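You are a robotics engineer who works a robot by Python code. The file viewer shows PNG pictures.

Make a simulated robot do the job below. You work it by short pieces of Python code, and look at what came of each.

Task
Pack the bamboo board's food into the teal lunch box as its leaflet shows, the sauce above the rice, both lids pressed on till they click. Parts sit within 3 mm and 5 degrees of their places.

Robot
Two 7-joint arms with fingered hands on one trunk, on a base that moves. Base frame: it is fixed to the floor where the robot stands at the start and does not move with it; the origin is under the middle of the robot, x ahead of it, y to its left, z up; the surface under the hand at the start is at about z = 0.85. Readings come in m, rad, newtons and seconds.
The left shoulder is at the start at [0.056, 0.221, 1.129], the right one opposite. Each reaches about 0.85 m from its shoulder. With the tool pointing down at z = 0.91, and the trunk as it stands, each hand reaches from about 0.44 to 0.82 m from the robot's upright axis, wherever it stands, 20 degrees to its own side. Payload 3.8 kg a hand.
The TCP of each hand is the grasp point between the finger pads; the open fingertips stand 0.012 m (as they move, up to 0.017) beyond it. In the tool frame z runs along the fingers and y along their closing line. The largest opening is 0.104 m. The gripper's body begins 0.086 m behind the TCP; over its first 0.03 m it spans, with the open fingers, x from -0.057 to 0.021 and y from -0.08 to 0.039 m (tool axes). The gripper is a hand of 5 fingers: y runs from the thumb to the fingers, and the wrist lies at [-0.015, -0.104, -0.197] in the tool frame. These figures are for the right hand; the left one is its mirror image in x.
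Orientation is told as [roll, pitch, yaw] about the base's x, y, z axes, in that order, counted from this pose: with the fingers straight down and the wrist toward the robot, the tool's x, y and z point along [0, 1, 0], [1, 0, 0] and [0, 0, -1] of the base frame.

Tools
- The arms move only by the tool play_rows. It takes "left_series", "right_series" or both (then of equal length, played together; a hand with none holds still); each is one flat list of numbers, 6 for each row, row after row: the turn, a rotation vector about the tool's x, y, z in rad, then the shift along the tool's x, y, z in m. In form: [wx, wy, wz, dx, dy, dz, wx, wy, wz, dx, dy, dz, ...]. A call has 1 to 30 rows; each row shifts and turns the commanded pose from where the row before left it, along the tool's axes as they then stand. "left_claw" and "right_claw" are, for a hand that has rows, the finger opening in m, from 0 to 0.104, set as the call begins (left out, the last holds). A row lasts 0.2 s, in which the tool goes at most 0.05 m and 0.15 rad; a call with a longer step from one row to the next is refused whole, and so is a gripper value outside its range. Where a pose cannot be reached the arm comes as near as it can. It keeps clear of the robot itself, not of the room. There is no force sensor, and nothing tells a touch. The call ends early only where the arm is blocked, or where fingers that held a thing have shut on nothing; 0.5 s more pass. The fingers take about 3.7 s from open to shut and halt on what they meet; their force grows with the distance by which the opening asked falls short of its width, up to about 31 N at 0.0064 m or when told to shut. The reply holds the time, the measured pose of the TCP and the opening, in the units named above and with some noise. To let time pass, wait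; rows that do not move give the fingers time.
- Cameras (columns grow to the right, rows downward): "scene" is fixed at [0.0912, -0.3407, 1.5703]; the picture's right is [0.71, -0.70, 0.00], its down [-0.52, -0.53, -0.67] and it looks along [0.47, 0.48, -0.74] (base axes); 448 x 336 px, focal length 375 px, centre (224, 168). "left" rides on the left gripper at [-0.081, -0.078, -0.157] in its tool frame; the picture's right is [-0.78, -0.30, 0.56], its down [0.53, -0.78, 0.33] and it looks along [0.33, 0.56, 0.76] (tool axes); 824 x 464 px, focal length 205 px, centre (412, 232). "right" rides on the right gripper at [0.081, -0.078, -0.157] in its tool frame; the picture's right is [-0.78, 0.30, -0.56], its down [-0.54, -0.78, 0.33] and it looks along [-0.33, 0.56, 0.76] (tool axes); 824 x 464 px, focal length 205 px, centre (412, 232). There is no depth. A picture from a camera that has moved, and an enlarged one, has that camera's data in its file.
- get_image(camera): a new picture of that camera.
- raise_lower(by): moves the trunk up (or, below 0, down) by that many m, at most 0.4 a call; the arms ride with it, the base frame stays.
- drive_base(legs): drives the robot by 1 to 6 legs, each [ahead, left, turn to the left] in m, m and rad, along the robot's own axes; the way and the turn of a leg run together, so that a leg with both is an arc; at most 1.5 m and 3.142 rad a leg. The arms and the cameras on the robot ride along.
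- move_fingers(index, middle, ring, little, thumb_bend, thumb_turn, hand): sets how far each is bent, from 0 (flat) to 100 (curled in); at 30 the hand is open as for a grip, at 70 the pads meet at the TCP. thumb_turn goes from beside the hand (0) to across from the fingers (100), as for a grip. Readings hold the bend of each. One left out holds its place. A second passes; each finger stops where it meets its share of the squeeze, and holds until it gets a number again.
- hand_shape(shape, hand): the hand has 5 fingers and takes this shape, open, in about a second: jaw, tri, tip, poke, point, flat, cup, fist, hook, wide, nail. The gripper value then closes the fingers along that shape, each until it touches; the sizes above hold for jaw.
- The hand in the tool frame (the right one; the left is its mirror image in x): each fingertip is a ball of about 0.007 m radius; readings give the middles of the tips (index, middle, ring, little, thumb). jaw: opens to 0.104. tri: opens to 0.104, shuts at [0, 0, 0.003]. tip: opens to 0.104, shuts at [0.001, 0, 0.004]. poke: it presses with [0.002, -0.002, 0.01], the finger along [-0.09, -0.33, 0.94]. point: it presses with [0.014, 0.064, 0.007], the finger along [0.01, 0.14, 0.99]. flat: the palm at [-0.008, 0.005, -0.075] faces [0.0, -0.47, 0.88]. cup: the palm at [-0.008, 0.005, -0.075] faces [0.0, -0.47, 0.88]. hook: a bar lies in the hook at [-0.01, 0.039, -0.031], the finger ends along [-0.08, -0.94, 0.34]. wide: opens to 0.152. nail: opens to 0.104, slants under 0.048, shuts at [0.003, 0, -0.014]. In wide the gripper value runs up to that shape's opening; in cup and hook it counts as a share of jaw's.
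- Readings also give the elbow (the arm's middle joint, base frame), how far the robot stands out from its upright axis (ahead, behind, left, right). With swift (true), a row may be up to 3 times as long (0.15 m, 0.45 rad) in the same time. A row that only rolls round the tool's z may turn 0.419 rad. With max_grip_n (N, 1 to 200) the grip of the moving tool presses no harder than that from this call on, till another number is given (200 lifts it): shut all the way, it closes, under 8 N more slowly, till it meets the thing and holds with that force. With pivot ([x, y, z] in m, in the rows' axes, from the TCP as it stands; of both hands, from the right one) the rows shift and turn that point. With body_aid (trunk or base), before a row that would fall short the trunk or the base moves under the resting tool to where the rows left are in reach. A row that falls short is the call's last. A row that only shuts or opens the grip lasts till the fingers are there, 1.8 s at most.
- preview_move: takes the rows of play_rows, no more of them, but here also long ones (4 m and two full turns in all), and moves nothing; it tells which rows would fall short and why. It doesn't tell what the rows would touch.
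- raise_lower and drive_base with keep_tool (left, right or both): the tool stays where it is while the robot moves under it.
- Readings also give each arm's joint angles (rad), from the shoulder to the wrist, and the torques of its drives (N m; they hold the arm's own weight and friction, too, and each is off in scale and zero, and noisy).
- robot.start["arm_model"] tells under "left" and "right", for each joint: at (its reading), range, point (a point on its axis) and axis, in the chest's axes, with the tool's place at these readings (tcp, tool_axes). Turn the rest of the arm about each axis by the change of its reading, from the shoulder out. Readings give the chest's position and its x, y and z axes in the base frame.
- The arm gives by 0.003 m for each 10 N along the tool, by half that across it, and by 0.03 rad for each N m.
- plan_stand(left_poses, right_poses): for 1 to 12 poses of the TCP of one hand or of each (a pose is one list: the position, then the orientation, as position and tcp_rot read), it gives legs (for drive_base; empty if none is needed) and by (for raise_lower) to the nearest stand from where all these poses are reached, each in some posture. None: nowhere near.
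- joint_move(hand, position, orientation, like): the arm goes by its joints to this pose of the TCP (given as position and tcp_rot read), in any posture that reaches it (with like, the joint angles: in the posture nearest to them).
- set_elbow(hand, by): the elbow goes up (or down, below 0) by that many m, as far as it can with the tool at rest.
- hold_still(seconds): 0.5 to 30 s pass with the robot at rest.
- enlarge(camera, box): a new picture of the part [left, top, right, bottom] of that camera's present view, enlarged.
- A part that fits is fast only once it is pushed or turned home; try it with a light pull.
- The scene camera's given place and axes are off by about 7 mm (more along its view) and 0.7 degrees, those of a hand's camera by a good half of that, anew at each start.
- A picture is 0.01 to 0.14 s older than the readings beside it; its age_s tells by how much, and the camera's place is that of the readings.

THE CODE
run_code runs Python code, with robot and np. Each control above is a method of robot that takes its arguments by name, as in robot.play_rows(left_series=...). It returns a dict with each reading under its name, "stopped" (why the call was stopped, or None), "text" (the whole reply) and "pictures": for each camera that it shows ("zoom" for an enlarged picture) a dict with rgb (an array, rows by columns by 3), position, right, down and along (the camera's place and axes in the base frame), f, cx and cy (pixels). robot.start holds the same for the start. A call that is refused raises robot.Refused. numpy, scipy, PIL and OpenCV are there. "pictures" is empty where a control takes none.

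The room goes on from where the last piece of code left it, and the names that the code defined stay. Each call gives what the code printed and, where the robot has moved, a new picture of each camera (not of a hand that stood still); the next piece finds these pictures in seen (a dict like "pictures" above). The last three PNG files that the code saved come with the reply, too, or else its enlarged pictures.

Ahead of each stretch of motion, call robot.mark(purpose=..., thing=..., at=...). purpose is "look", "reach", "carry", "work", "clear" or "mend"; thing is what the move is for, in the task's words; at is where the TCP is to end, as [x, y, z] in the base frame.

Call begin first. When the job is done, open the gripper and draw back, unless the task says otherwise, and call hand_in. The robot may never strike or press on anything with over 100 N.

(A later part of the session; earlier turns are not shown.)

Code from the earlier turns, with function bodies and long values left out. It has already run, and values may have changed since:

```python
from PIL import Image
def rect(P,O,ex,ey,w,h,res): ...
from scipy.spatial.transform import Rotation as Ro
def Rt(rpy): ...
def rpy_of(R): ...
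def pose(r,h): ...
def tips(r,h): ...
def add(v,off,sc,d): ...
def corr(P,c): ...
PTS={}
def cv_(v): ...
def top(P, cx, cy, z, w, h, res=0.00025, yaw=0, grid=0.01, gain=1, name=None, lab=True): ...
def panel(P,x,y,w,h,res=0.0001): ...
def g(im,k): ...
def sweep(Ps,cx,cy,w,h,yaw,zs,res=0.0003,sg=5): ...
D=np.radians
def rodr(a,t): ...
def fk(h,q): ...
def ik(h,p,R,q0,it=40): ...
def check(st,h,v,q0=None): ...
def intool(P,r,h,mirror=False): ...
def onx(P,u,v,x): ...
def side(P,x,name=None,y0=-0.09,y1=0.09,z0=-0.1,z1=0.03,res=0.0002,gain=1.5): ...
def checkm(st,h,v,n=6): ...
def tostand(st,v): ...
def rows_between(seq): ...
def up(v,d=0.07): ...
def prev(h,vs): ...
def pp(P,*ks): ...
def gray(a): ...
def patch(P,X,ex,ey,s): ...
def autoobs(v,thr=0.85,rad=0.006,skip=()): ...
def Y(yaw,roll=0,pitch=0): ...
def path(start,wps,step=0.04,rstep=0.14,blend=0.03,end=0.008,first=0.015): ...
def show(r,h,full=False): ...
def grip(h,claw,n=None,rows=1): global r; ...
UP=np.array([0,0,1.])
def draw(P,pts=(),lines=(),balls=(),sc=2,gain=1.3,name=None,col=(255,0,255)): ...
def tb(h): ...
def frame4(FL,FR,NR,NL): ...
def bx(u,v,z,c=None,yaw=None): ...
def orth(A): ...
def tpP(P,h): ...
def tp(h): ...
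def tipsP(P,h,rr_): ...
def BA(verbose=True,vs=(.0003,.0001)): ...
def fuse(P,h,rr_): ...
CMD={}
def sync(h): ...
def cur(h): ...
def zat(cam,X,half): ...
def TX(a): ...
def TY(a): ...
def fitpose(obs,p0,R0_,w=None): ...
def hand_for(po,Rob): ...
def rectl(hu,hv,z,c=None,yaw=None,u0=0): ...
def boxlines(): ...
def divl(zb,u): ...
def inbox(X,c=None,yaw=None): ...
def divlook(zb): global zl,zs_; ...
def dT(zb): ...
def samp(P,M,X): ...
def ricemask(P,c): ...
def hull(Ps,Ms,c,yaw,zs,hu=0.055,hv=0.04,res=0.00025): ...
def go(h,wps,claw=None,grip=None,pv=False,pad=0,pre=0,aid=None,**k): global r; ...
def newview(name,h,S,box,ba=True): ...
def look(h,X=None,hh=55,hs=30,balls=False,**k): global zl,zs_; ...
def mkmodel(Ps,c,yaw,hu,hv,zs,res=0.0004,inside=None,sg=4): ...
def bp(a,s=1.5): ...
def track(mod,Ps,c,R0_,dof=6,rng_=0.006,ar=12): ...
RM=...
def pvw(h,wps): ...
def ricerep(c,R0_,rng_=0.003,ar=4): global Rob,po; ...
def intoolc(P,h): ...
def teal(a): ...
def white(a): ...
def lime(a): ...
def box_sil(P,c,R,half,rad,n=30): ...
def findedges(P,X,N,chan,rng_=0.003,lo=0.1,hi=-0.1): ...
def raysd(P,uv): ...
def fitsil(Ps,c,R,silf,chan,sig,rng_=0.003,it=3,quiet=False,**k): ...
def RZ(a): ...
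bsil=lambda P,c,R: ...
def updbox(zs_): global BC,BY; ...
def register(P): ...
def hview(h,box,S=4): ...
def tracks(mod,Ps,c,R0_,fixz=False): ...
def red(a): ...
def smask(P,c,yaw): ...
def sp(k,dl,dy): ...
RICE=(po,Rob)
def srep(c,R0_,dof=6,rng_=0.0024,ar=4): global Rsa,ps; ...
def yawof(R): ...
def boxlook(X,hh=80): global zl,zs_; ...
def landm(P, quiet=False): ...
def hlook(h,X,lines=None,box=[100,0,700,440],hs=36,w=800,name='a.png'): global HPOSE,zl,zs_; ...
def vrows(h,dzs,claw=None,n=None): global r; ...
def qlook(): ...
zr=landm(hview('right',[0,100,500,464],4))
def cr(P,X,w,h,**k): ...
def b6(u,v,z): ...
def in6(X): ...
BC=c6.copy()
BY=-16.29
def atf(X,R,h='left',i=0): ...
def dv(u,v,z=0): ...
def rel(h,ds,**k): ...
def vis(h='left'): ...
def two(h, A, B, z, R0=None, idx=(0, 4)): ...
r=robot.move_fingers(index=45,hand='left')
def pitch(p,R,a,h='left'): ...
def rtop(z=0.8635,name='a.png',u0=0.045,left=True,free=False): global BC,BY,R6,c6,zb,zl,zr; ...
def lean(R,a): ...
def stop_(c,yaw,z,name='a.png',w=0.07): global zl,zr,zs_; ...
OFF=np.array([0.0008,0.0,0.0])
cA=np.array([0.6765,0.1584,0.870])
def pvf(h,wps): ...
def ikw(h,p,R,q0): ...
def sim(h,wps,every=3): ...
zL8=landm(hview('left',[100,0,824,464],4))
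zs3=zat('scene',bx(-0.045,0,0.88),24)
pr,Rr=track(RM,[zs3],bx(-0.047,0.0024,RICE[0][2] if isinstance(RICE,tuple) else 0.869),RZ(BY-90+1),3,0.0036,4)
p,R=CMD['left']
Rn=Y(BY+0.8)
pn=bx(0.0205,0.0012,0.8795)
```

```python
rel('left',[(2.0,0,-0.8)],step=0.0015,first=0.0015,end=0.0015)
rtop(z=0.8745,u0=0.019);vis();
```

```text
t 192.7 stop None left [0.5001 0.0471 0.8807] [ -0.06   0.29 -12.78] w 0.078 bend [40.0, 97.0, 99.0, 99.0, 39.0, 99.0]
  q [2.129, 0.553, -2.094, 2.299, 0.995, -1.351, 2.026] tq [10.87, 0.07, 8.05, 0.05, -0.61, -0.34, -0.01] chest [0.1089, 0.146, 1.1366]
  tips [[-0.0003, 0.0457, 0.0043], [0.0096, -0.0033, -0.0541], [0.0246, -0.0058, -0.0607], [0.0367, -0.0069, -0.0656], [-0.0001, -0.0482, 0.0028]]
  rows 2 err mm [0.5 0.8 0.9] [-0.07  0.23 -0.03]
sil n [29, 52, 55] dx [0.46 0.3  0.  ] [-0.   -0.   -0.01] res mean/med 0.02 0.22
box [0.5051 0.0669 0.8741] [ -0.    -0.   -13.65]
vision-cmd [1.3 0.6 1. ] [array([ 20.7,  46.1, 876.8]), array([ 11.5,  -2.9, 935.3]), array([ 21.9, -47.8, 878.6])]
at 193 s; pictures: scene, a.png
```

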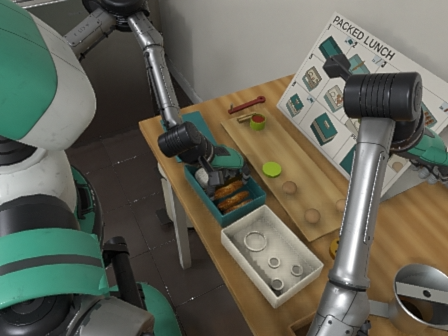

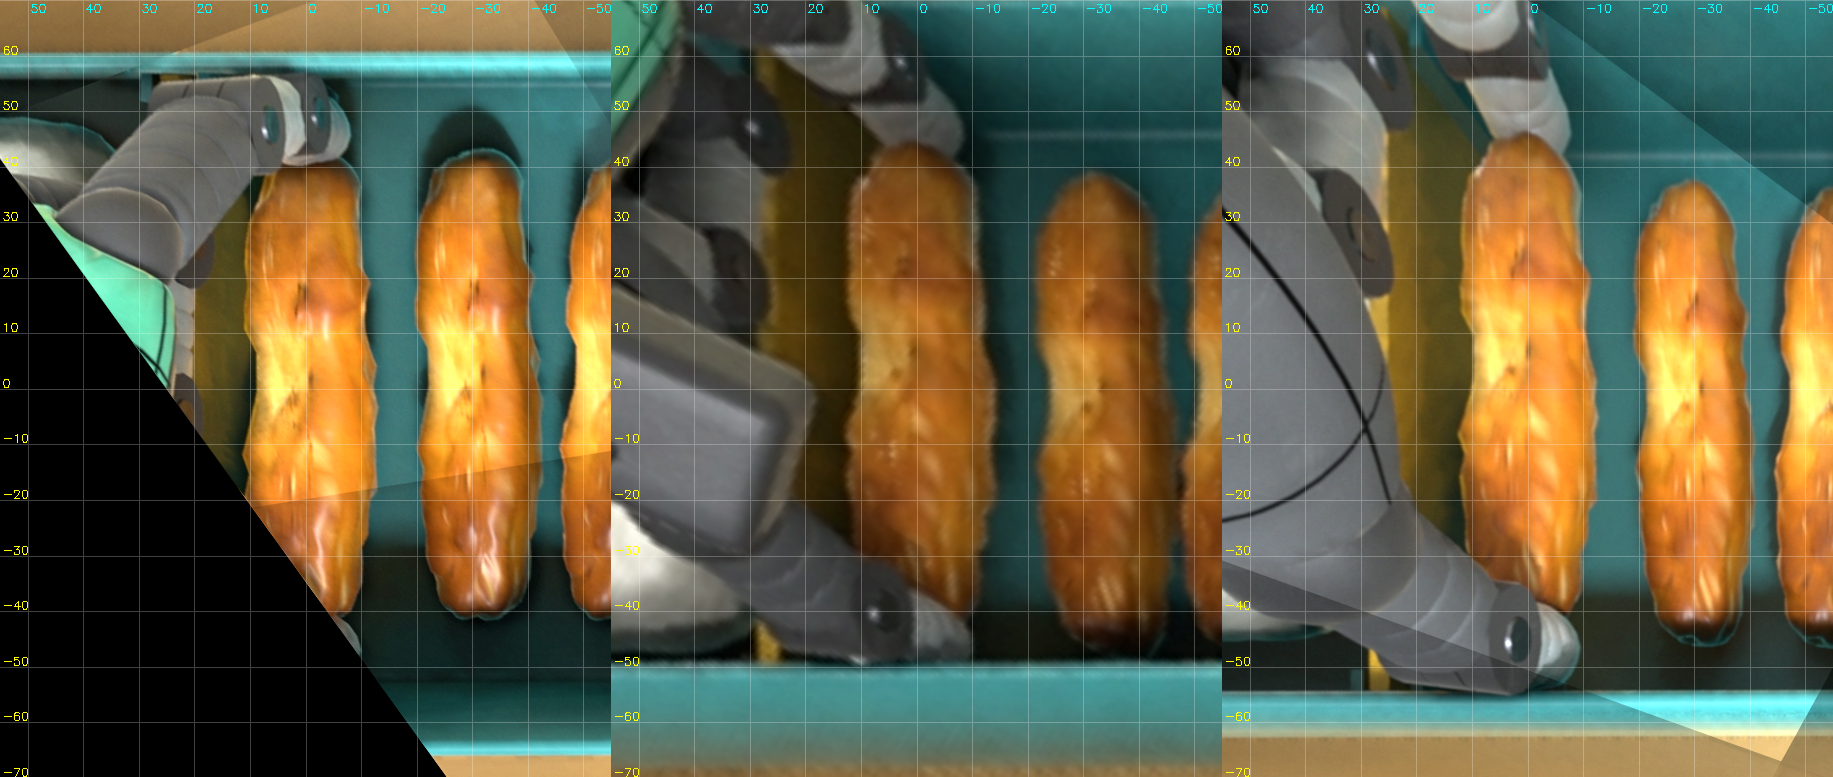

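```python
robot.mark(purpose='clear',thing='sausage',at=(CMD['left'][0]+UP*0.04).tolist())
grip('left',0.091,3,rows=2)
rtop();vis();
```

```text
t 194.5 stop None left [0.5005 0.0469 0.8803] [ -0.17   0.29 -12.78] w 0.0929 bend [37.0, 95.0, 97.0, 98.0, 33.0, 98.0]
  q [2.129, 0.553, -2.094, 2.297, 0.995, -1.349, 2.026] tq [11.44, 0.28, 7.46, 0.61, -0.68, -0.54, 0.06] chest [0.109, 0.1459, 1.1365]
  tips [[-0.0001, 0.048, 0.0048], [0.0083, -0.0034, -0.0502], [0.0249, -0.0068, -0.0578], [0.0363, -0.0083, -0.0637], [0.0005, -0.0502, 0.0043]]
sil n [27, 53, 50] dx [-0.09  0.04  0.  ] [-0.   -0.   -0.07] res mean/med 0.02 0.22
box [0.505  0.067  0.8741] [ -0.    -0.   -13.72]
vision-cmd [1.8 0.3 0.5] [array([ 20.6,  49.1, 875.7]), array([ 13. ,  -2.3, 930.9]), array([ 21.6, -49.1, 876.5])]
at 194 s; pictures: scene, left, a.png
```

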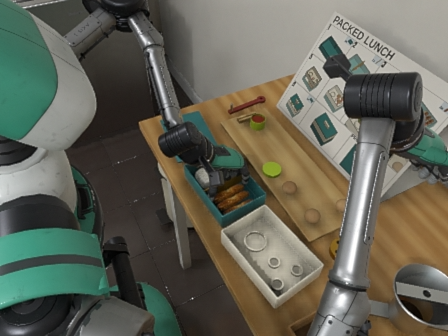

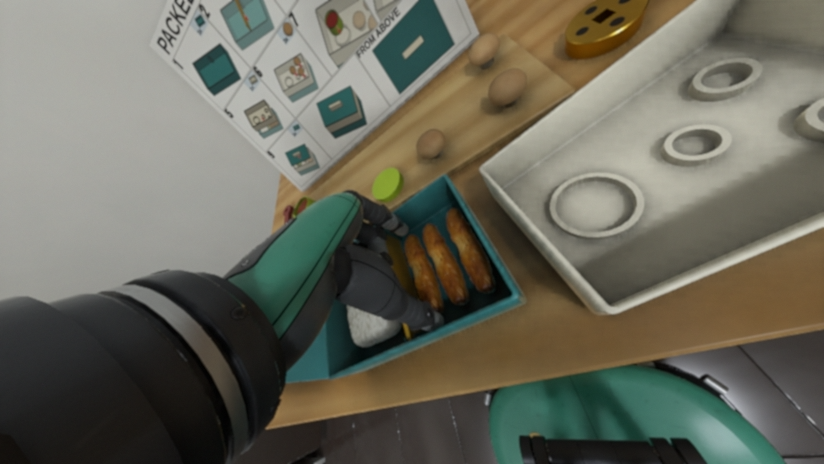

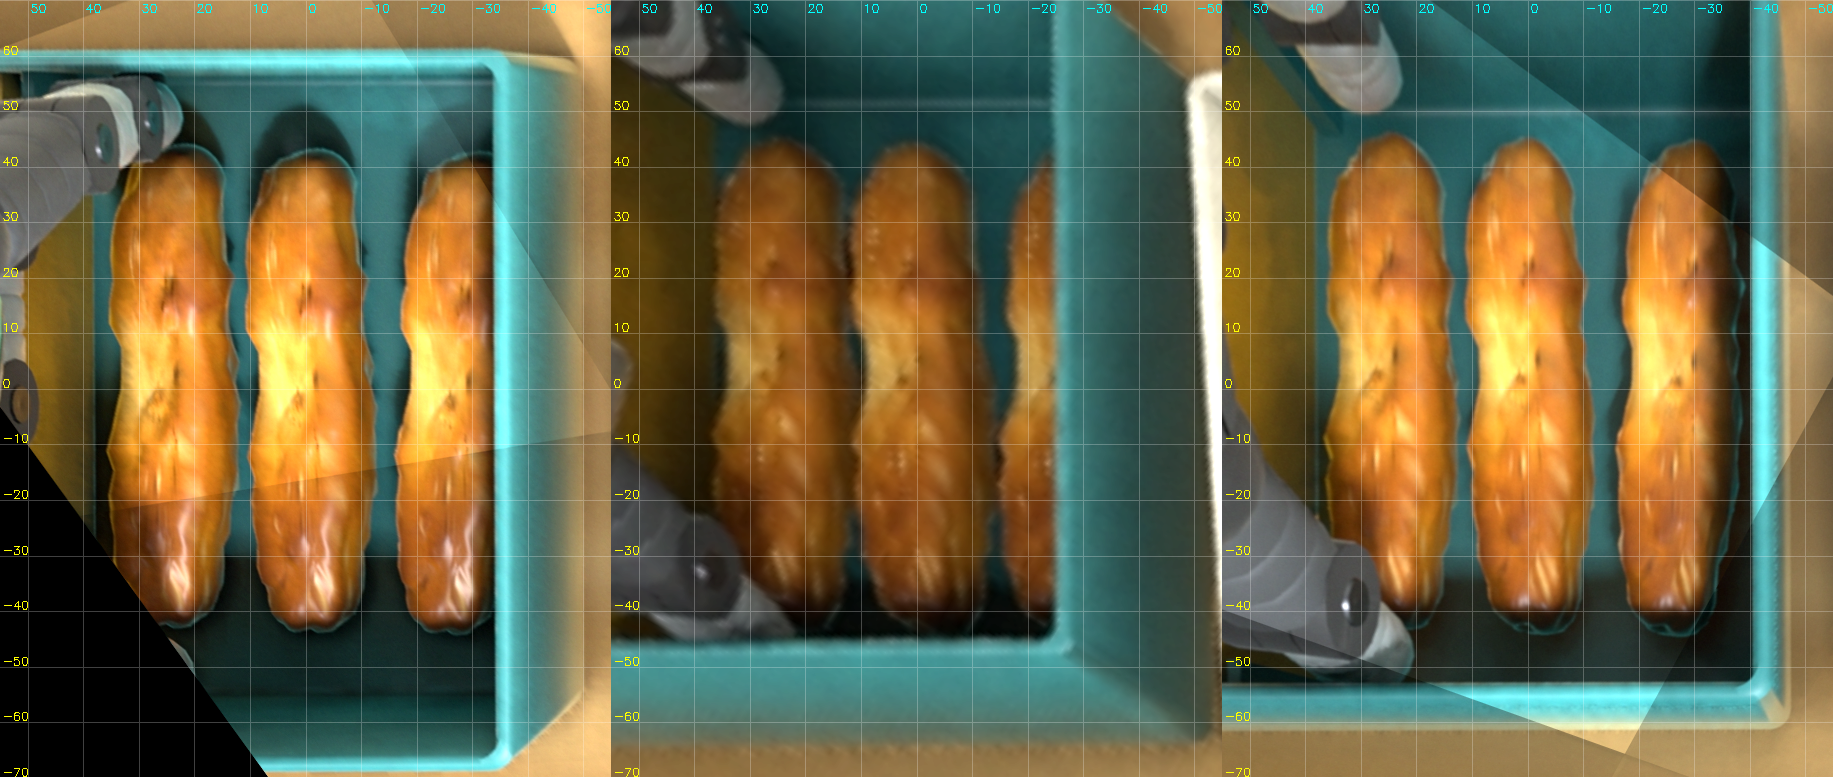

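```python
p,R=CMD['left'];OFF=np.array([0.0014,0.0,0.0])
tix=np.array([0,0.0468,0.004])
Rn=Y(BY+4);Rn=Ro.from_rotvec(Rn[:,0]*D(8)).as_matrix()@Rn
pn=bx(-0.047,0.0492,0.899)-Rn@tix-OFF
print([inbox(pn+Rn@np.array(t)).round(1) for t in r['left_fingertips']])
M=RM['M'];print(M.shape,M.reshape(-1,3).min(0),M.reshape(-1,3).max(0))
pvf('left',[(p+UP*0.035,R),(pn+UP*0.012,Rn),(pn,Rn),(pn+dv(0,-5,-14),Rn)])
vrows('left',[0,0,0.005,0.011,0.016],claw=0.080,n=10)
robot.mark(purpose='mend',thing='rice',at=(pn+dv(1,-3,-13)).tolist())
go('left',[(p+dv(-10,0,42),R),(pn+UP*0.013,Rn),(pn,Rn)],first=0.02,end=0.005)
def rtop2(**k):
    global zr
    rtop(**k)
rtop(z=0.88,u0=-0.045);vis();draw(zat('left',cur('left')[0],70),sc=1.8,gain=1.6,name='b.png');
```

```text
[array([-46.6,  48.9, 898. ]), array([-52. ,   5.2, 959.7]), array([-68.4,   1.7, 967.7]), array([-79.7,   0.3, 973.7]), array([-40.5, -48.1, 912.2])]
(135, 229, 3) [-0.0266 -0.0452  0.0015] [0.027  0.046  0.0139]
every row is in reach
left fingertips at the last pose, as now bent (base frame): [[0.559, 0.102, 0.884], [0.517, 0.118, 0.945], [0.518, 0.135, 0.954], [0.52, 0.145, 0.96], [0.464, 0.118, 0.898]]
t 196.3 stop None left [0.4994 0.046  0.9146] [ -0.06   0.29 -12.78] w 0.0816 bend [38.0, 93.0, 95.0, 96.0, 39.0, 99.0]
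  q [2.182, 0.585, -2.026, 2.316, 1.089, -1.381, 1.969] tq [11.62, 0.44, 8.36, -0.41, -0.54, -0.51, 0.02] chest [0.1087, 0.1461, 1.1366]
  tips [[-0.0004, 0.0461, 0.0037], [0.0086, -0.004, -0.0471], [0.0254, -0.0078, -0.0543], [0.0354, -0.0085, -0.0623], [-0.0001, -0.0479, 0.0029]]
t 197.8 stop None left [0.5182 0.109  0.9089] [ 0.    8.19 -9.68] w 0.0816 bend [38.0, 93.0, 95.0, 96.0, 39.0, 99.0]
  q [2.218, 0.855, -2.086, 2.354, 1.185, -1.319, 1.765] tq [11.18, -2.0, 7.75, 0.08, -0.61, -0.32, 0.13] chest [0.1091, 0.1457, 1.1362]
  tips [[-0.0004, 0.0461, 0.0037], [0.0086, -0.004, -0.0471], [0.0254, -0.0078, -0.0543], [0.0354, -0.0085, -0.0623], [-0.0001, -0.0479, 0.0029]]
  rows 6 err mm [ 0.6  1.  -0.2] [0.04 0.15 0.02]
sil n [47, 48, 114] dx [-1.   -2.08  0.  ] [-0.   -0.    0.32] res mean/med -0.13 0.37
box [0.504  0.0649 0.8741] [ -0.   -0.  -13.4]
vision-cmd [ 0.5  0.6 -0.6] [array([-48.8,  48.3, 898.7]), array([-55.1,   5.4, 956.1]), array([-43.2, -44.5, 912.9])]
at 198 s; pictures: scene, left, a.png, b.png
```

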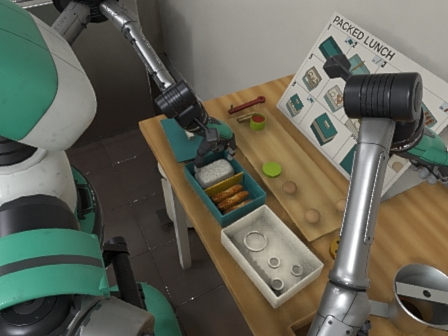

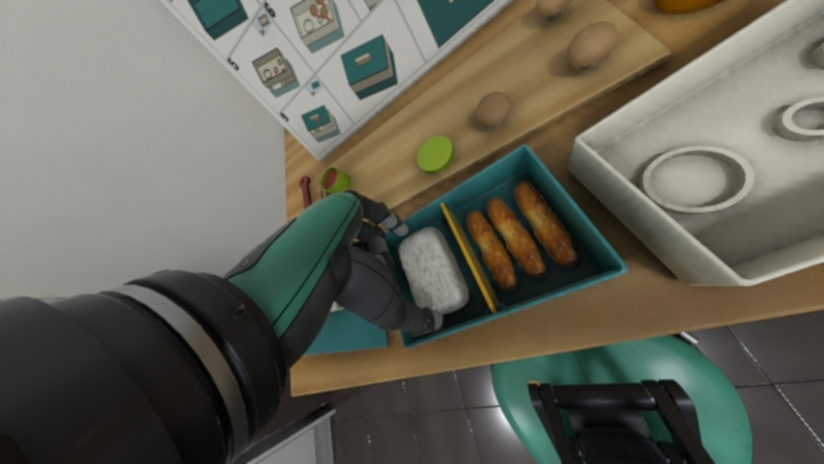

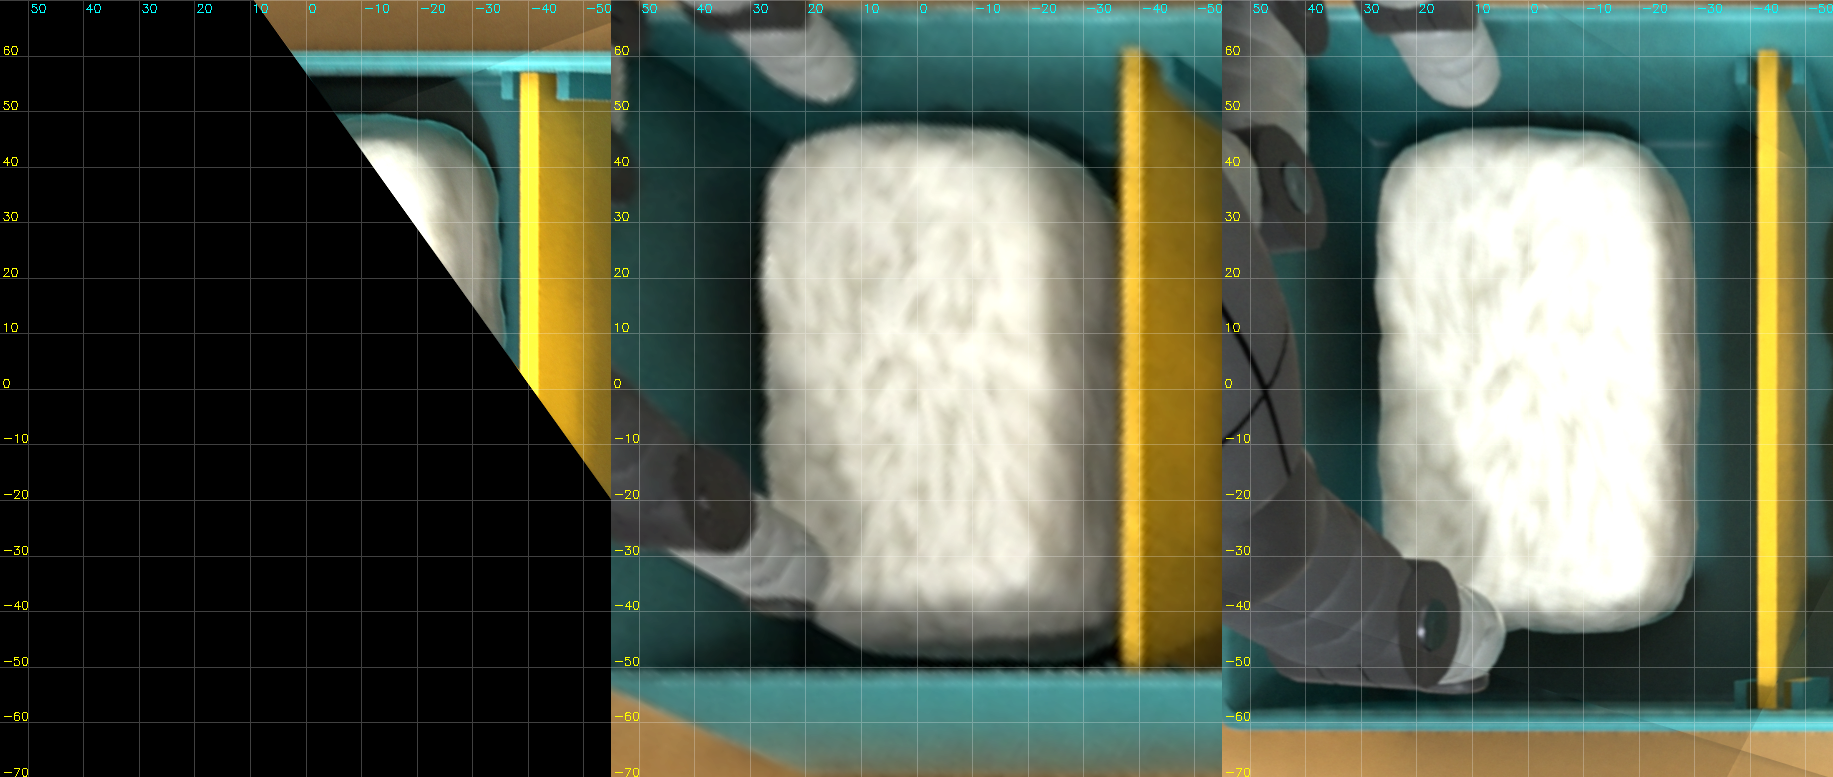

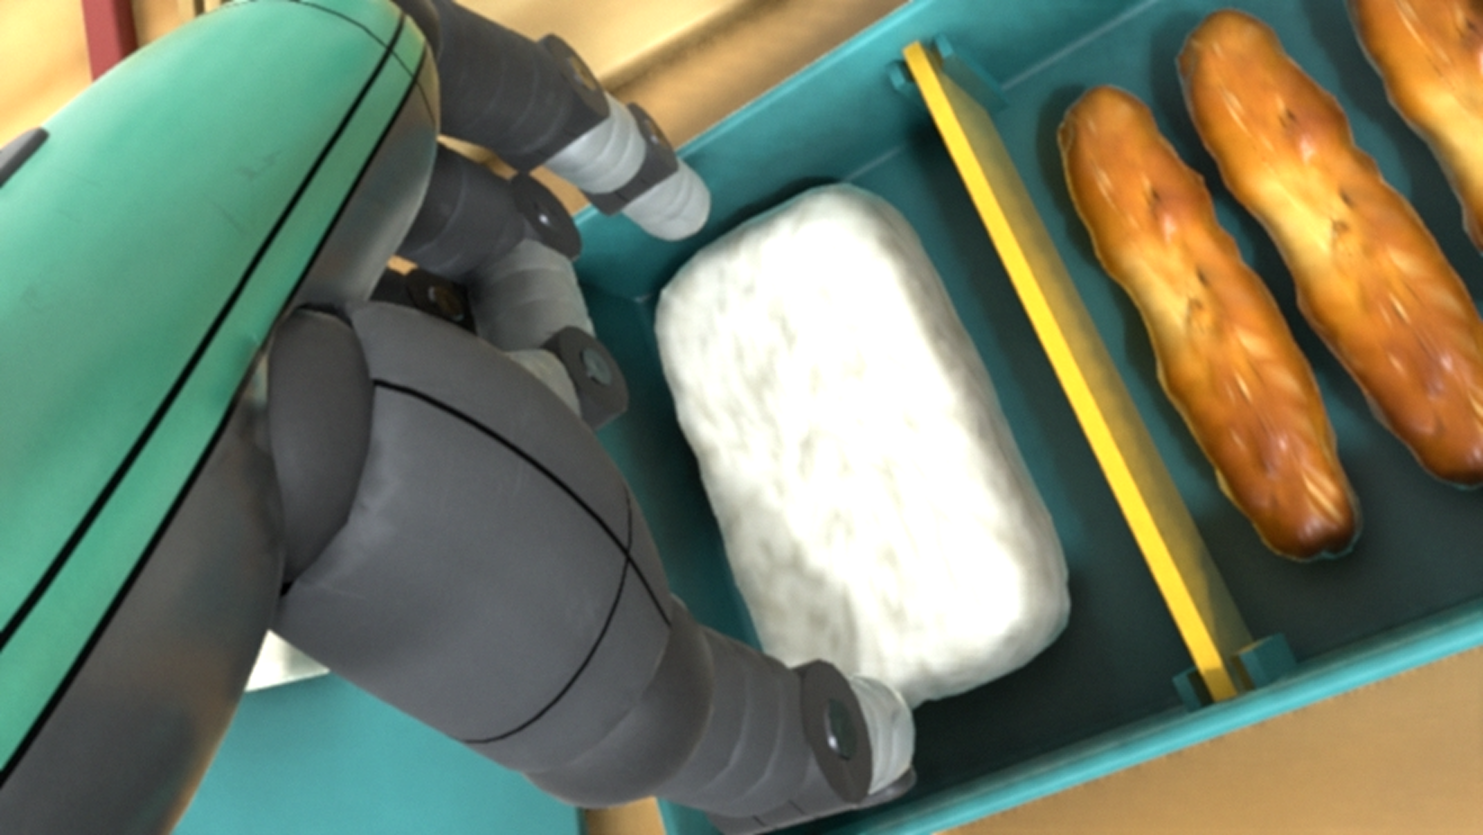

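```python
zl=landm(hview('left',[300,100,680,400],6));zb=zat('scene',bx(0,0,0.875),42)
a=top(zl,BC[0],BC[1],0.8955,0.2,0.135,res=0.00021,yaw=D(BY),gain=1.4);b=top(zb,BC[0],BC[1],0.8955,0.2,0.135,res=0.00021,yaw=D(BY),gain=1.4)
c=top(zl,BC[0],BC[1],0.863,0.2,0.135,res=0.00021,yaw=D(BY),gain=1.4);d=top(zr,BC[0],BC[1],0.8955,0.2,0.135,res=0.00021,yaw=D(BY),gain=2)
Image.fromarray(np.vstack([np.hstack([a,b]),np.hstack([c,d])])).save('a.png')
zs3=zat('scene',bx(-0.045,0,0.88),24);pr,Rr=tracks(RM,[zs3,zl],pr,Rr);print(inbox(zl['position']))
```

```text
landmarks 2 [ 0.05  0.5   0.9   0.49 -0.03 -0.07]
scale [0.9832 0.9968] [0.6  0.58] inbox [-47.5   2.7 871.1] [ -0.2   0.4 -89.2]
[  37.1877  -48.1958 1077.9202]
at 198 s; pictures: a.png
```

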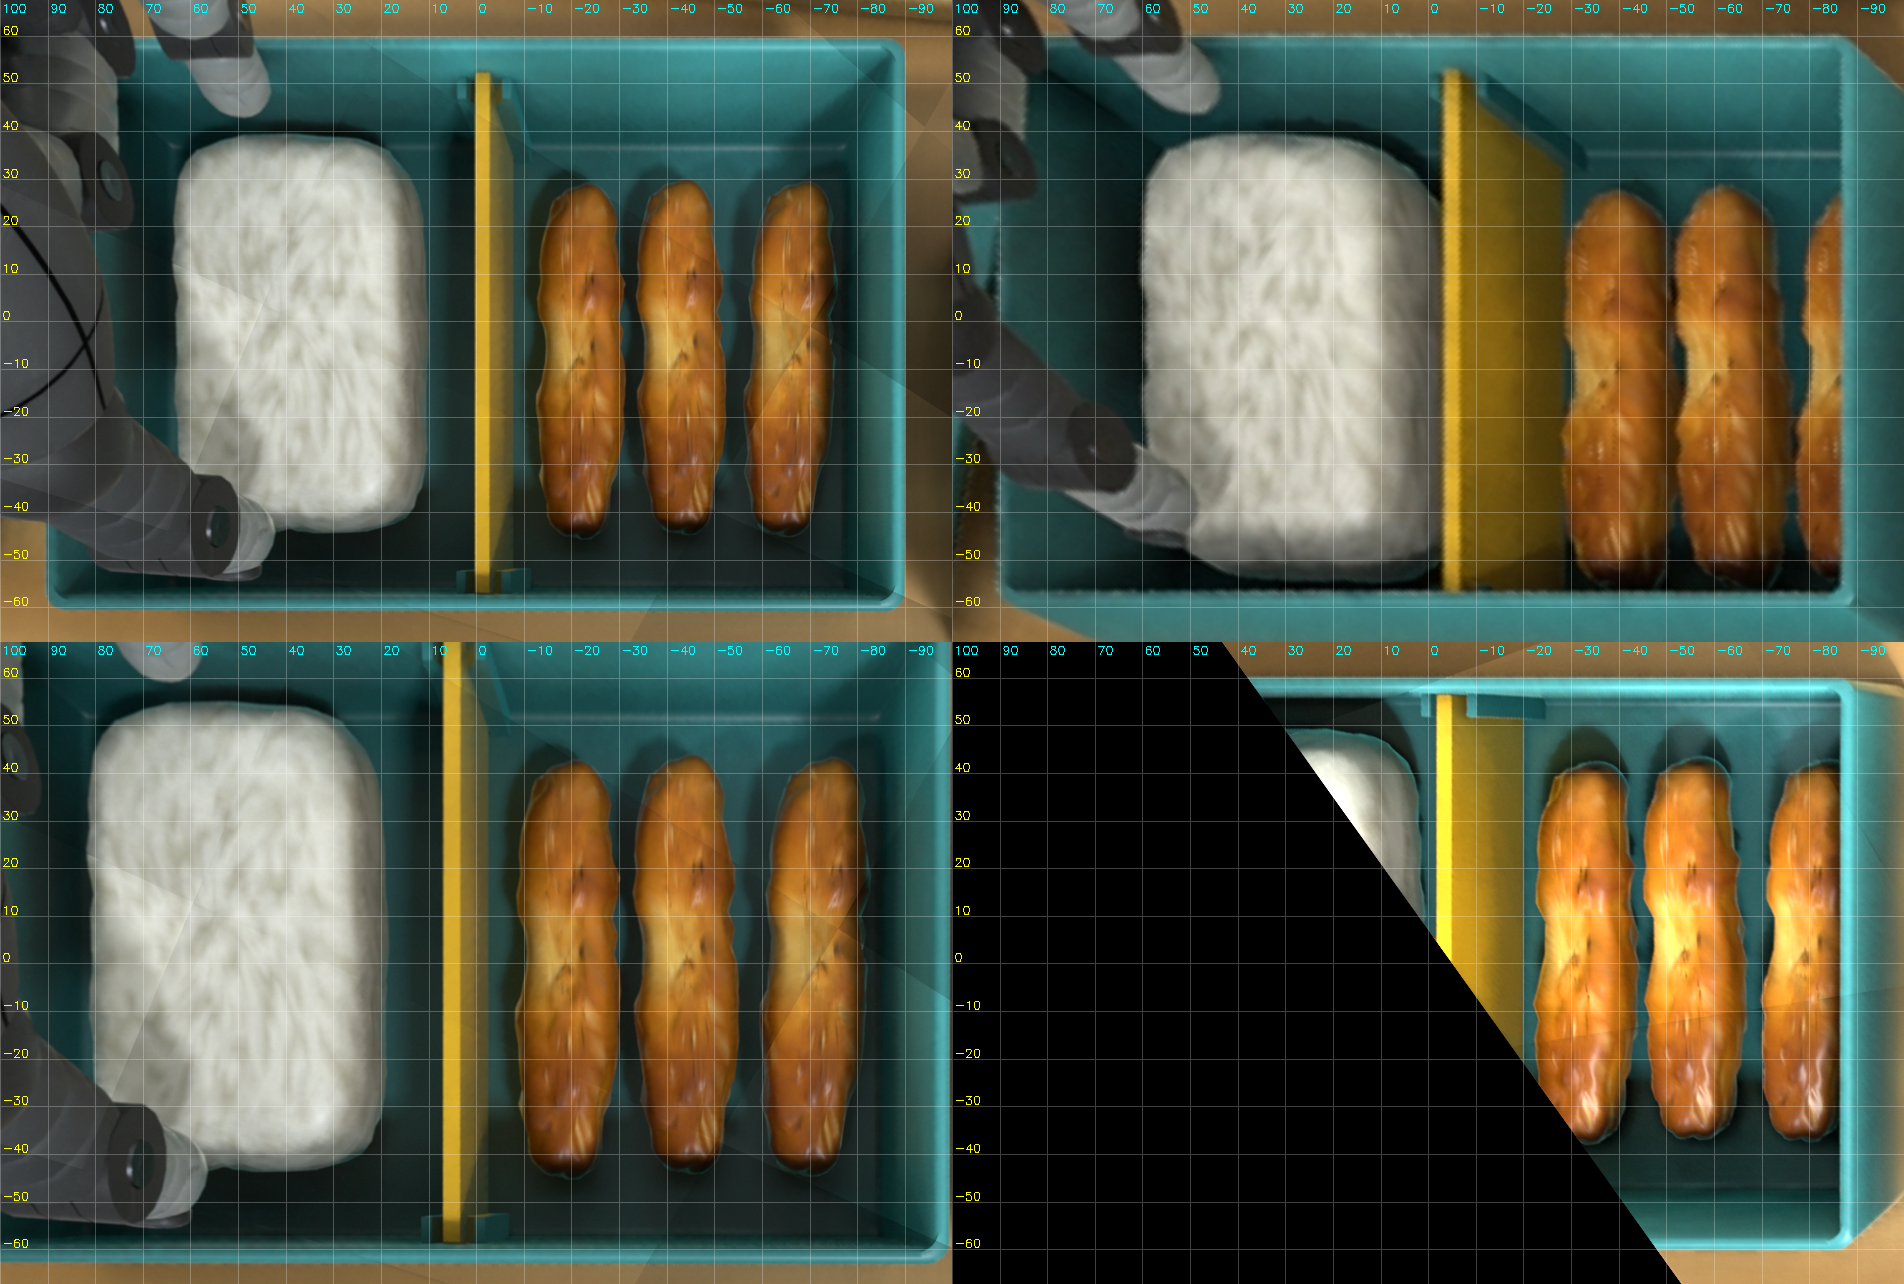

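```python
def rice():
    global zl,zb,pr,Rr
    zl=landm(hview('left',[300,100,680,400],5),True);zb=zat('scene',bx(0,0,0.875),42);zr=landm(hview('right',[0,100,500,464],4),True)
    a=top(zl,BC[0],BC[1],0.8955,0.2,0.135,res=0.00021,yaw=D(BY),gain=1.4);b=top(zb,BC[0],BC[1],0.8955,0.2,0.135,res=0.00021,yaw=D(BY),gain=1.4)
    c=top(zl,BC[0],BC[1],0.863,0.2,0.135,res=0.00021,yaw=D(BY),gain=1.4);d=top(zr,BC[0],BC[1],0.8955,0.2,0.135,res=0.00021,yaw=D(BY),gain=2)
    Image.fromarray(np.vstack([np.hstack([a,b]),np.hstack([c,d])])).save('a.png')
    zs3=zat('scene',bx(-0.045,0,0.88),24);pr,Rr=track(RM,[zs3,zl],pr,Rr,3,0.0036,2);pr,Rr=tracks(RM,[zs3,zl],pr,Rr);vis()
rel('left',[(2,0.8,-3),(0,0,-9.2),(0.8,-4,0)],step=0.004,blend=0.001,first=0.004,end=0.002)
rice()
```

```text
t 199.3 stop None left [0.514  0.1078 0.8964] [-0.17  8.02 -9.74] w 0.0803 bend [38.0, 93.0, 95.0, 96.0, 39.0, 99.0]
  q [2.185, 0.834, -2.096, 2.36, 1.141, -1.316, 1.805] tq [10.42, -1.26, 7.79, 0.66, -0.33, -0.25, -0.08] chest [0.1089, 0.1459, 1.1362]
  tips [[0.0006, 0.048, 0.0039], [0.0086, -0.004, -0.0471], [0.0254, -0.0078, -0.0543], [0.0354, -0.0085, -0.0623], [-0.0001, -0.0479, 0.0029]]
  rows 5 err mm [-0.1  1.1 -1.2] [-0.14  0.05  0.02]
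track [ 0.07  0.09  0.    0.    0.   -0.36] [0.53 0.54]
scale [1.0038 1.005 ] [0.55 0.56] inbox [-48.    3.2 869.7] [ -0.6  -1.  -89.2]
vision-cmd [ 0.2  0.5 -1.1] [array([-47. ,  46.7, 885.7]), array([-52.3,   1.8, 943.4]), array([-40.4, -47.9, 900. ])]
at 199 s; pictures: scene, left, a.png
```

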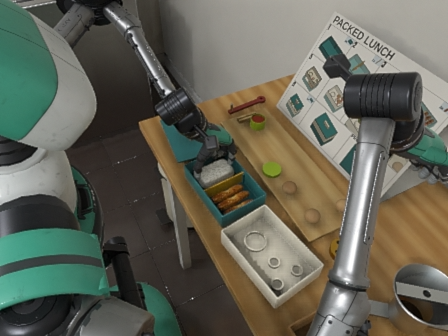

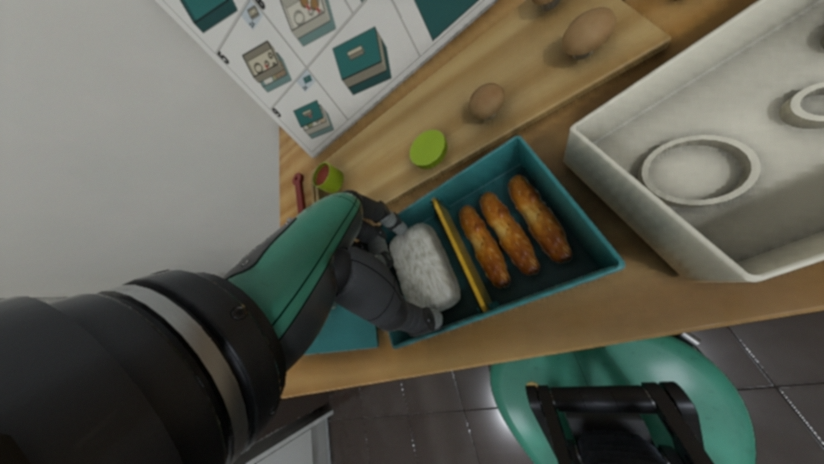

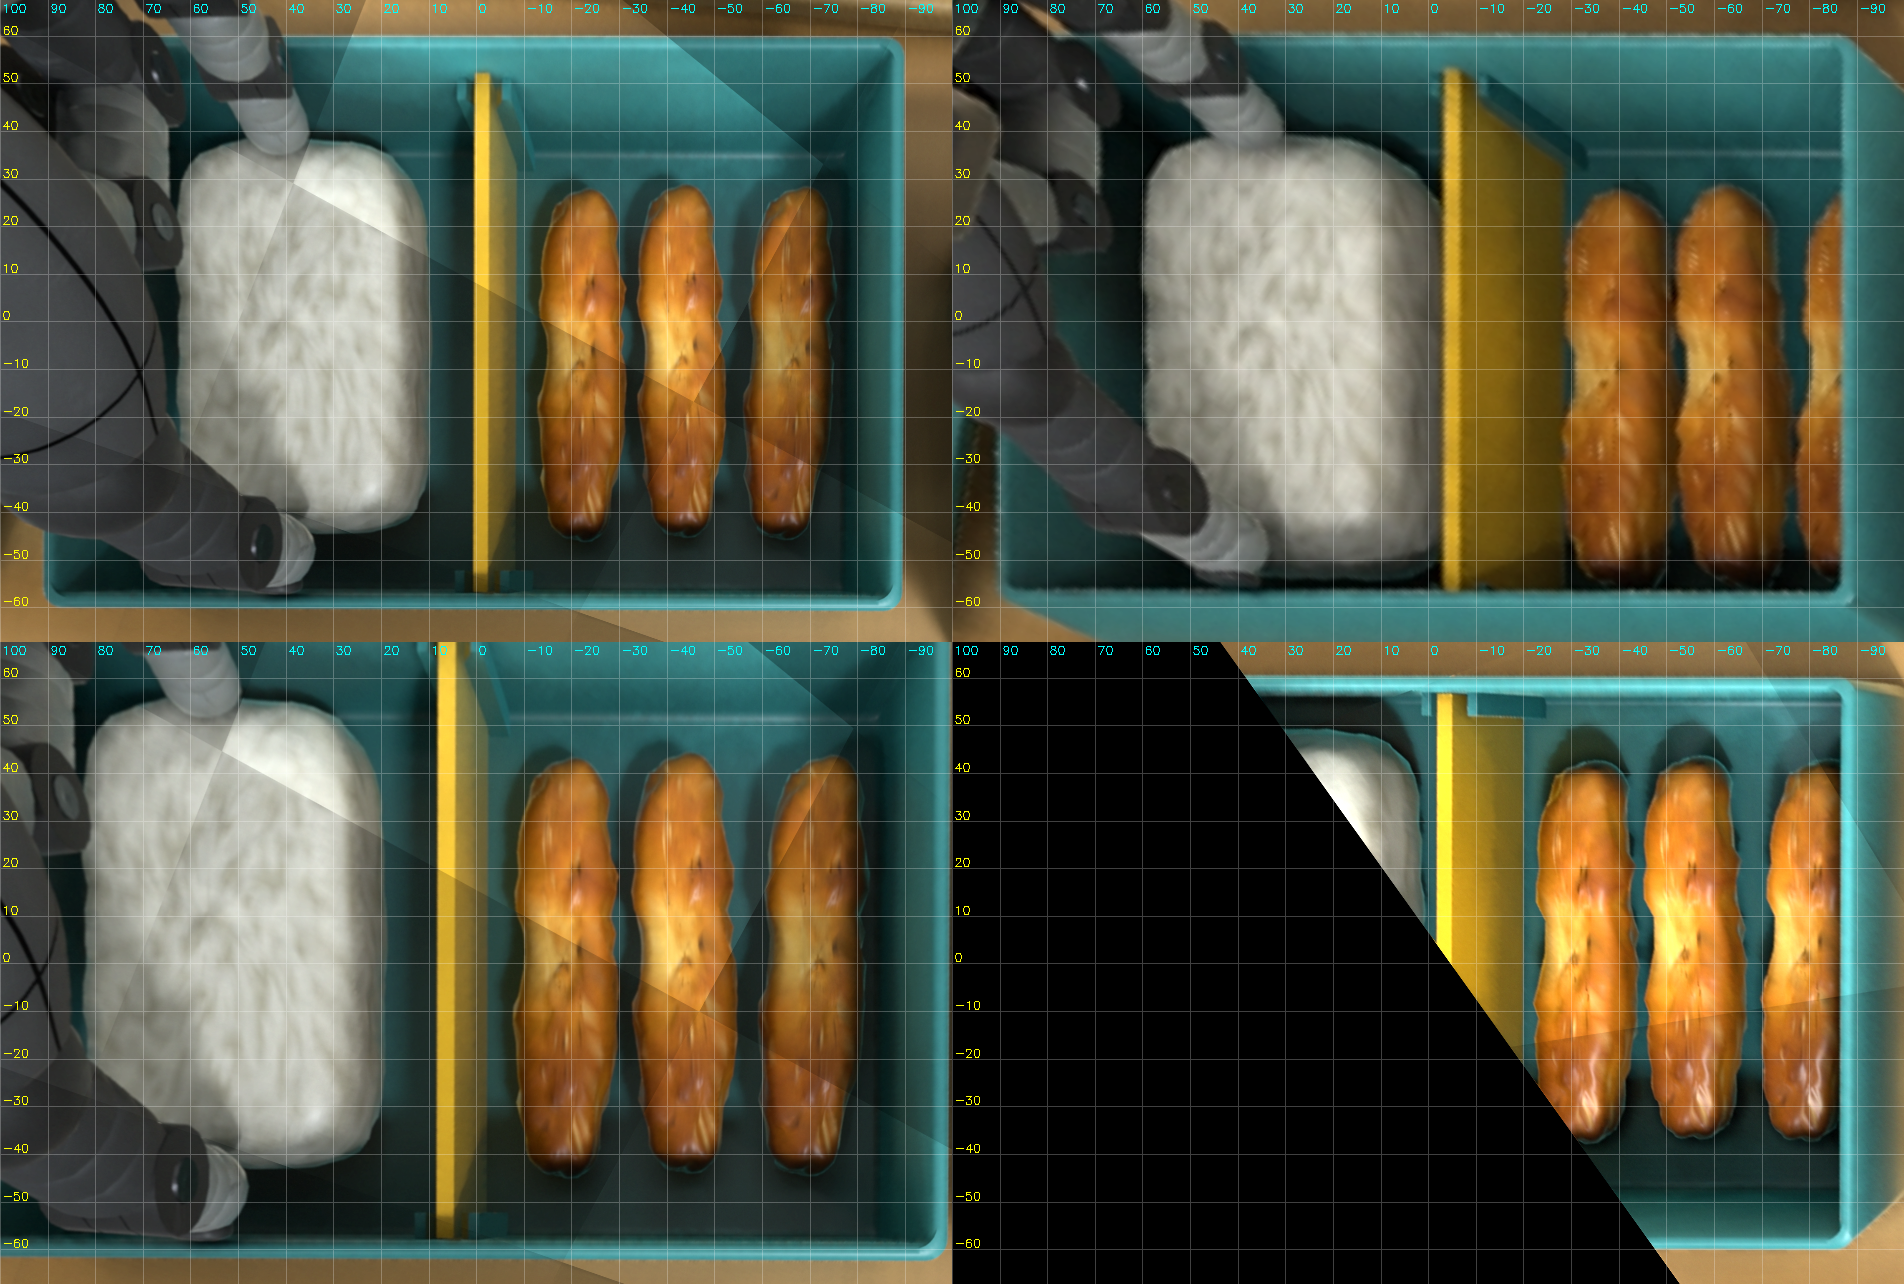

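```python
rel('left',[(0.8,-4,0)],step=0.006,first=0.008,end=0.008)
rice()
```

```text
t 200.0 stop None left [0.5103 0.1064 0.8981] [-0.06  8.08 -9.74] w 0.0822 bend [38.0, 93.0, 95.0, 96.0, 39.0, 98.0]
  q [2.208, 0.827, -2.107, 2.37, 1.154, -1.312, 1.817] tq [11.16, -0.95, 7.94, 0.49, -0.32, -0.24, -0.06] chest [0.1086, 0.1451, 1.1358]
  tips [[0.0008, 0.0471, 0.0033], [0.0086, -0.004, -0.0471], [0.0254, -0.0078, -0.0543], [0.0354, -0.0085, -0.0623], [-0.0001, -0.0479, 0.0029]]
  rows 1 err mm [0.9 0.2 0.6] [-0.08  0.03 -0.03]
track [-4.47  0.36  0.    0.    0.   -0.14] [0.55 0.55]
scale [1.0033 0.9994] [0.55 0.55] inbox [-47.3  -1.2 869.7] [ -0.3  -1.  -89.5]
vision-cmd [ 0.7 -0.2  0.5] [array([-45.8,  42.5, 887.9]), array([-50.9,  -1.5, 944.9]), array([-39. , -51.3, 901.6])]
at 200 s; pictures: scene, left, a.png
```

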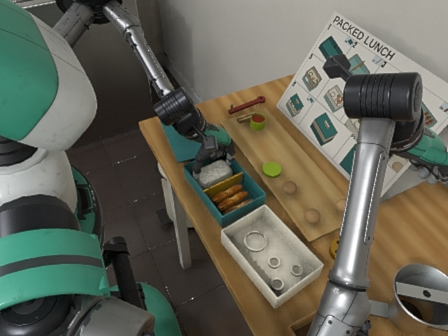

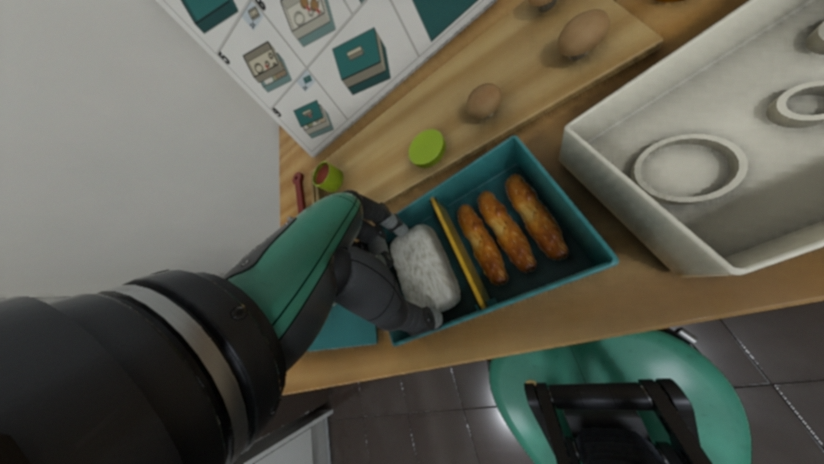

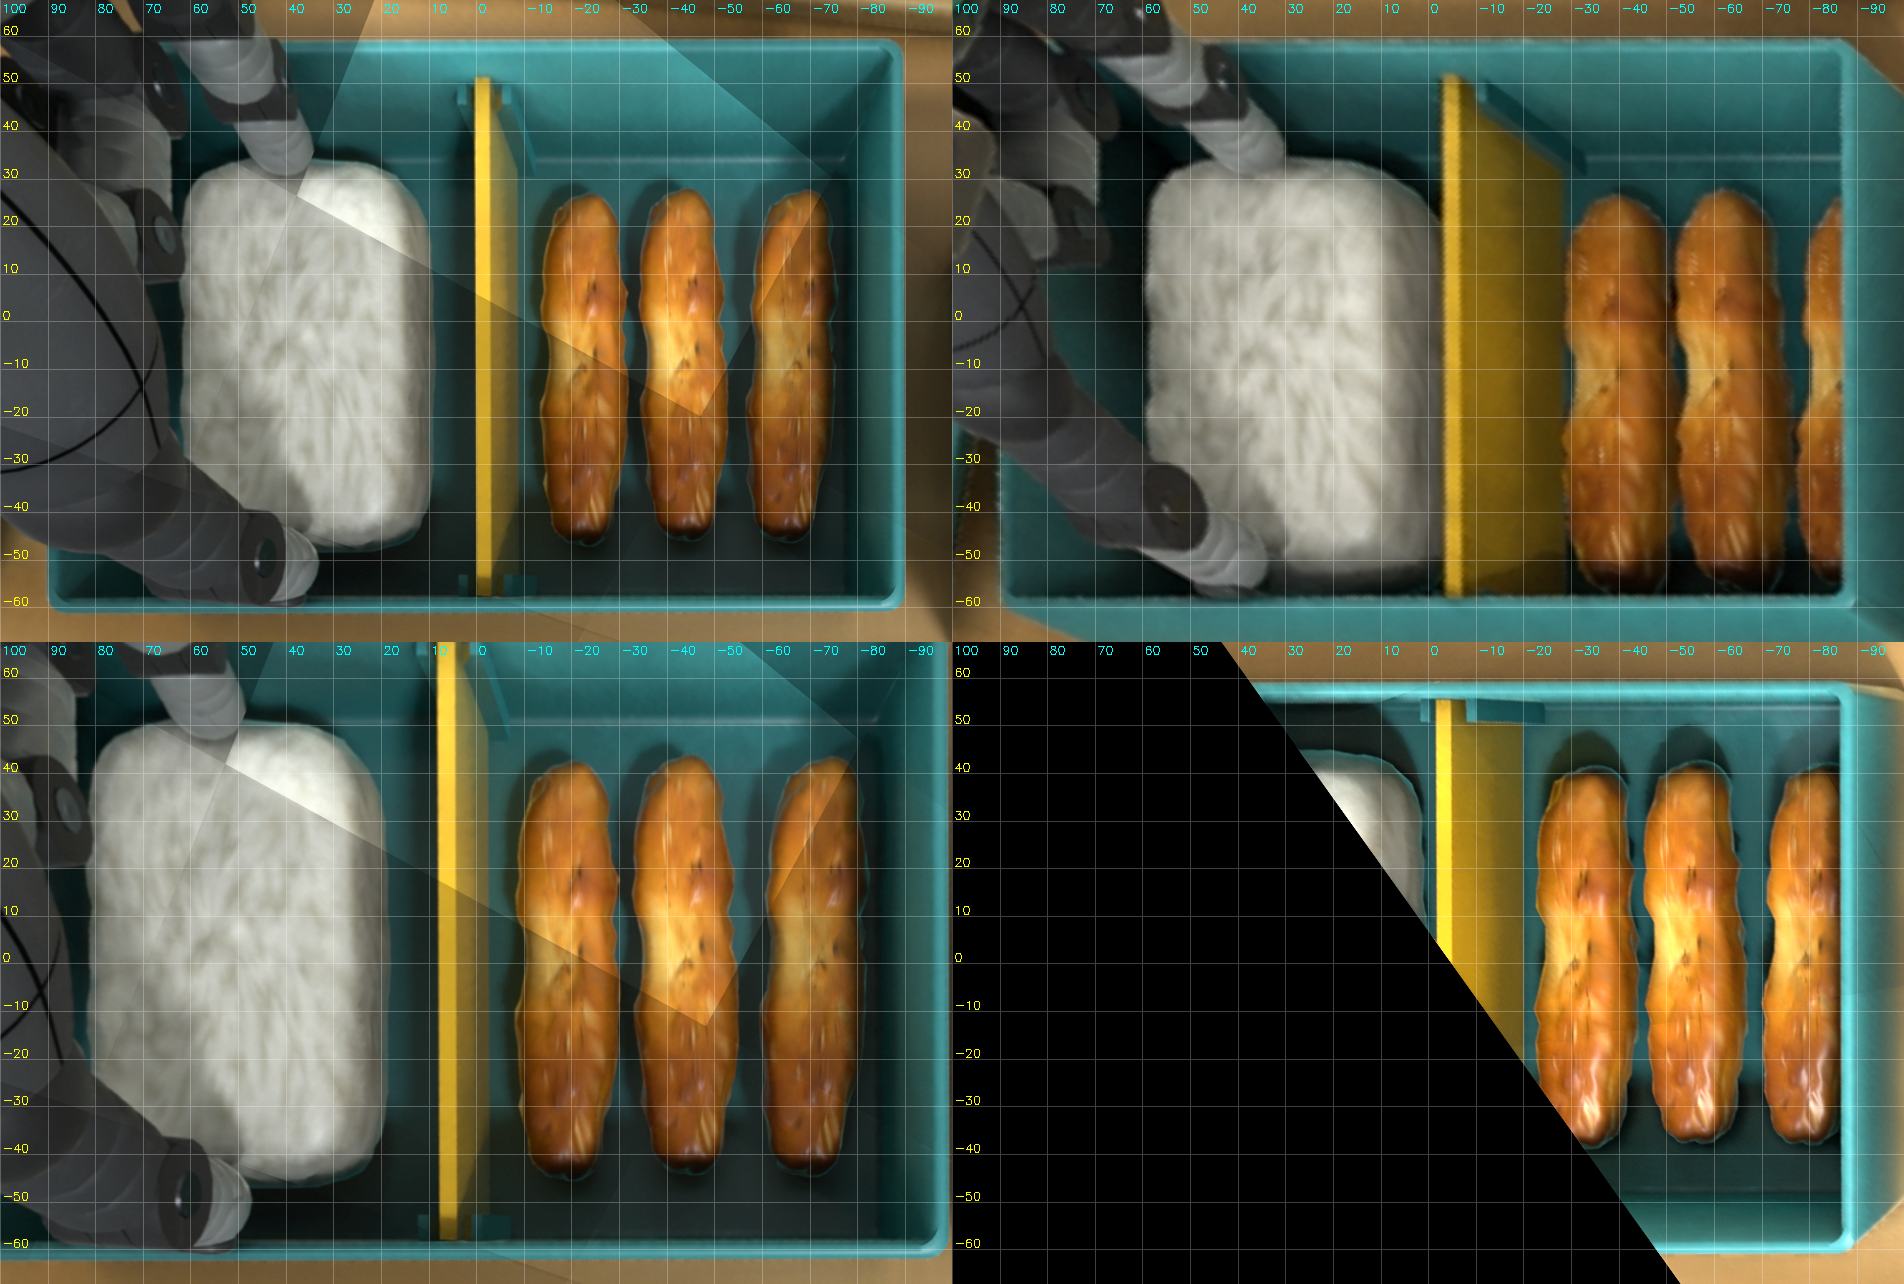

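```python
Tc=np.mean([PTS[k] for k in ['tFL','tFR','tNR','tNL']],0);print(Tc,[PTS[k] for k in ['tFL','tFR','tNR','tNL']])
TYW=-10.1
zr=landm(hview('right',[60,230,400,464],6));zt=zat('scene',Tc-UP*0.02,48)
a=top(zr,Tc[0],Tc[1],0.9015,0.2,0.135,res=0.00021,yaw=D(TYW),gain=1.2);b=top(zt,Tc[0],Tc[1],0.9015,0.2,0.135,res=0.00021,yaw=D(TYW),gain=1.1)
c=top(zr,Tc[0],Tc[1],0.865,0.2,0.135,res=0.00021,yaw=D(TYW),gain=1.2);d=top(zt,Tc[0],Tc[1],0.865,0.2,0.135,res=0.00021,yaw=D(TYW),gain=1.1)
Image.fromarray(np.vstack([np.hstack([a,b]),np.hstack([c,d])])).save('a.png')
z1=zat('left',bx(-0.09,0.03,0.86,Tc,TYW),60);z2=zat('scene',bx(0.09,-0.06,0.86,Tc,TYW),28)
Image.fromarray(np.hstack([draw(z1,sc=1.3,gain=1.3),draw(z2,sc=1.3*464/336,gain=1.2)[:603]])).save('b.png');print(inbox(zr['position'],Tc,TYW))
```

```text
[ 0.4385 -0.1317  0.9017] [array([ 0.5101, -0.0566,  0.9015]), array([ 0.4794, -0.227 ,  0.9014]), array([ 0.367 , -0.207 ,  0.9017]), array([ 0.3977, -0.0363,  0.902 ])]
landmarks 10 [-0.23 -0.12  0.37  0.98  0.29 -0.72]
[   3.4163   62.1969 1286.4755]
at 200 s; pictures: a.png, b.png
```

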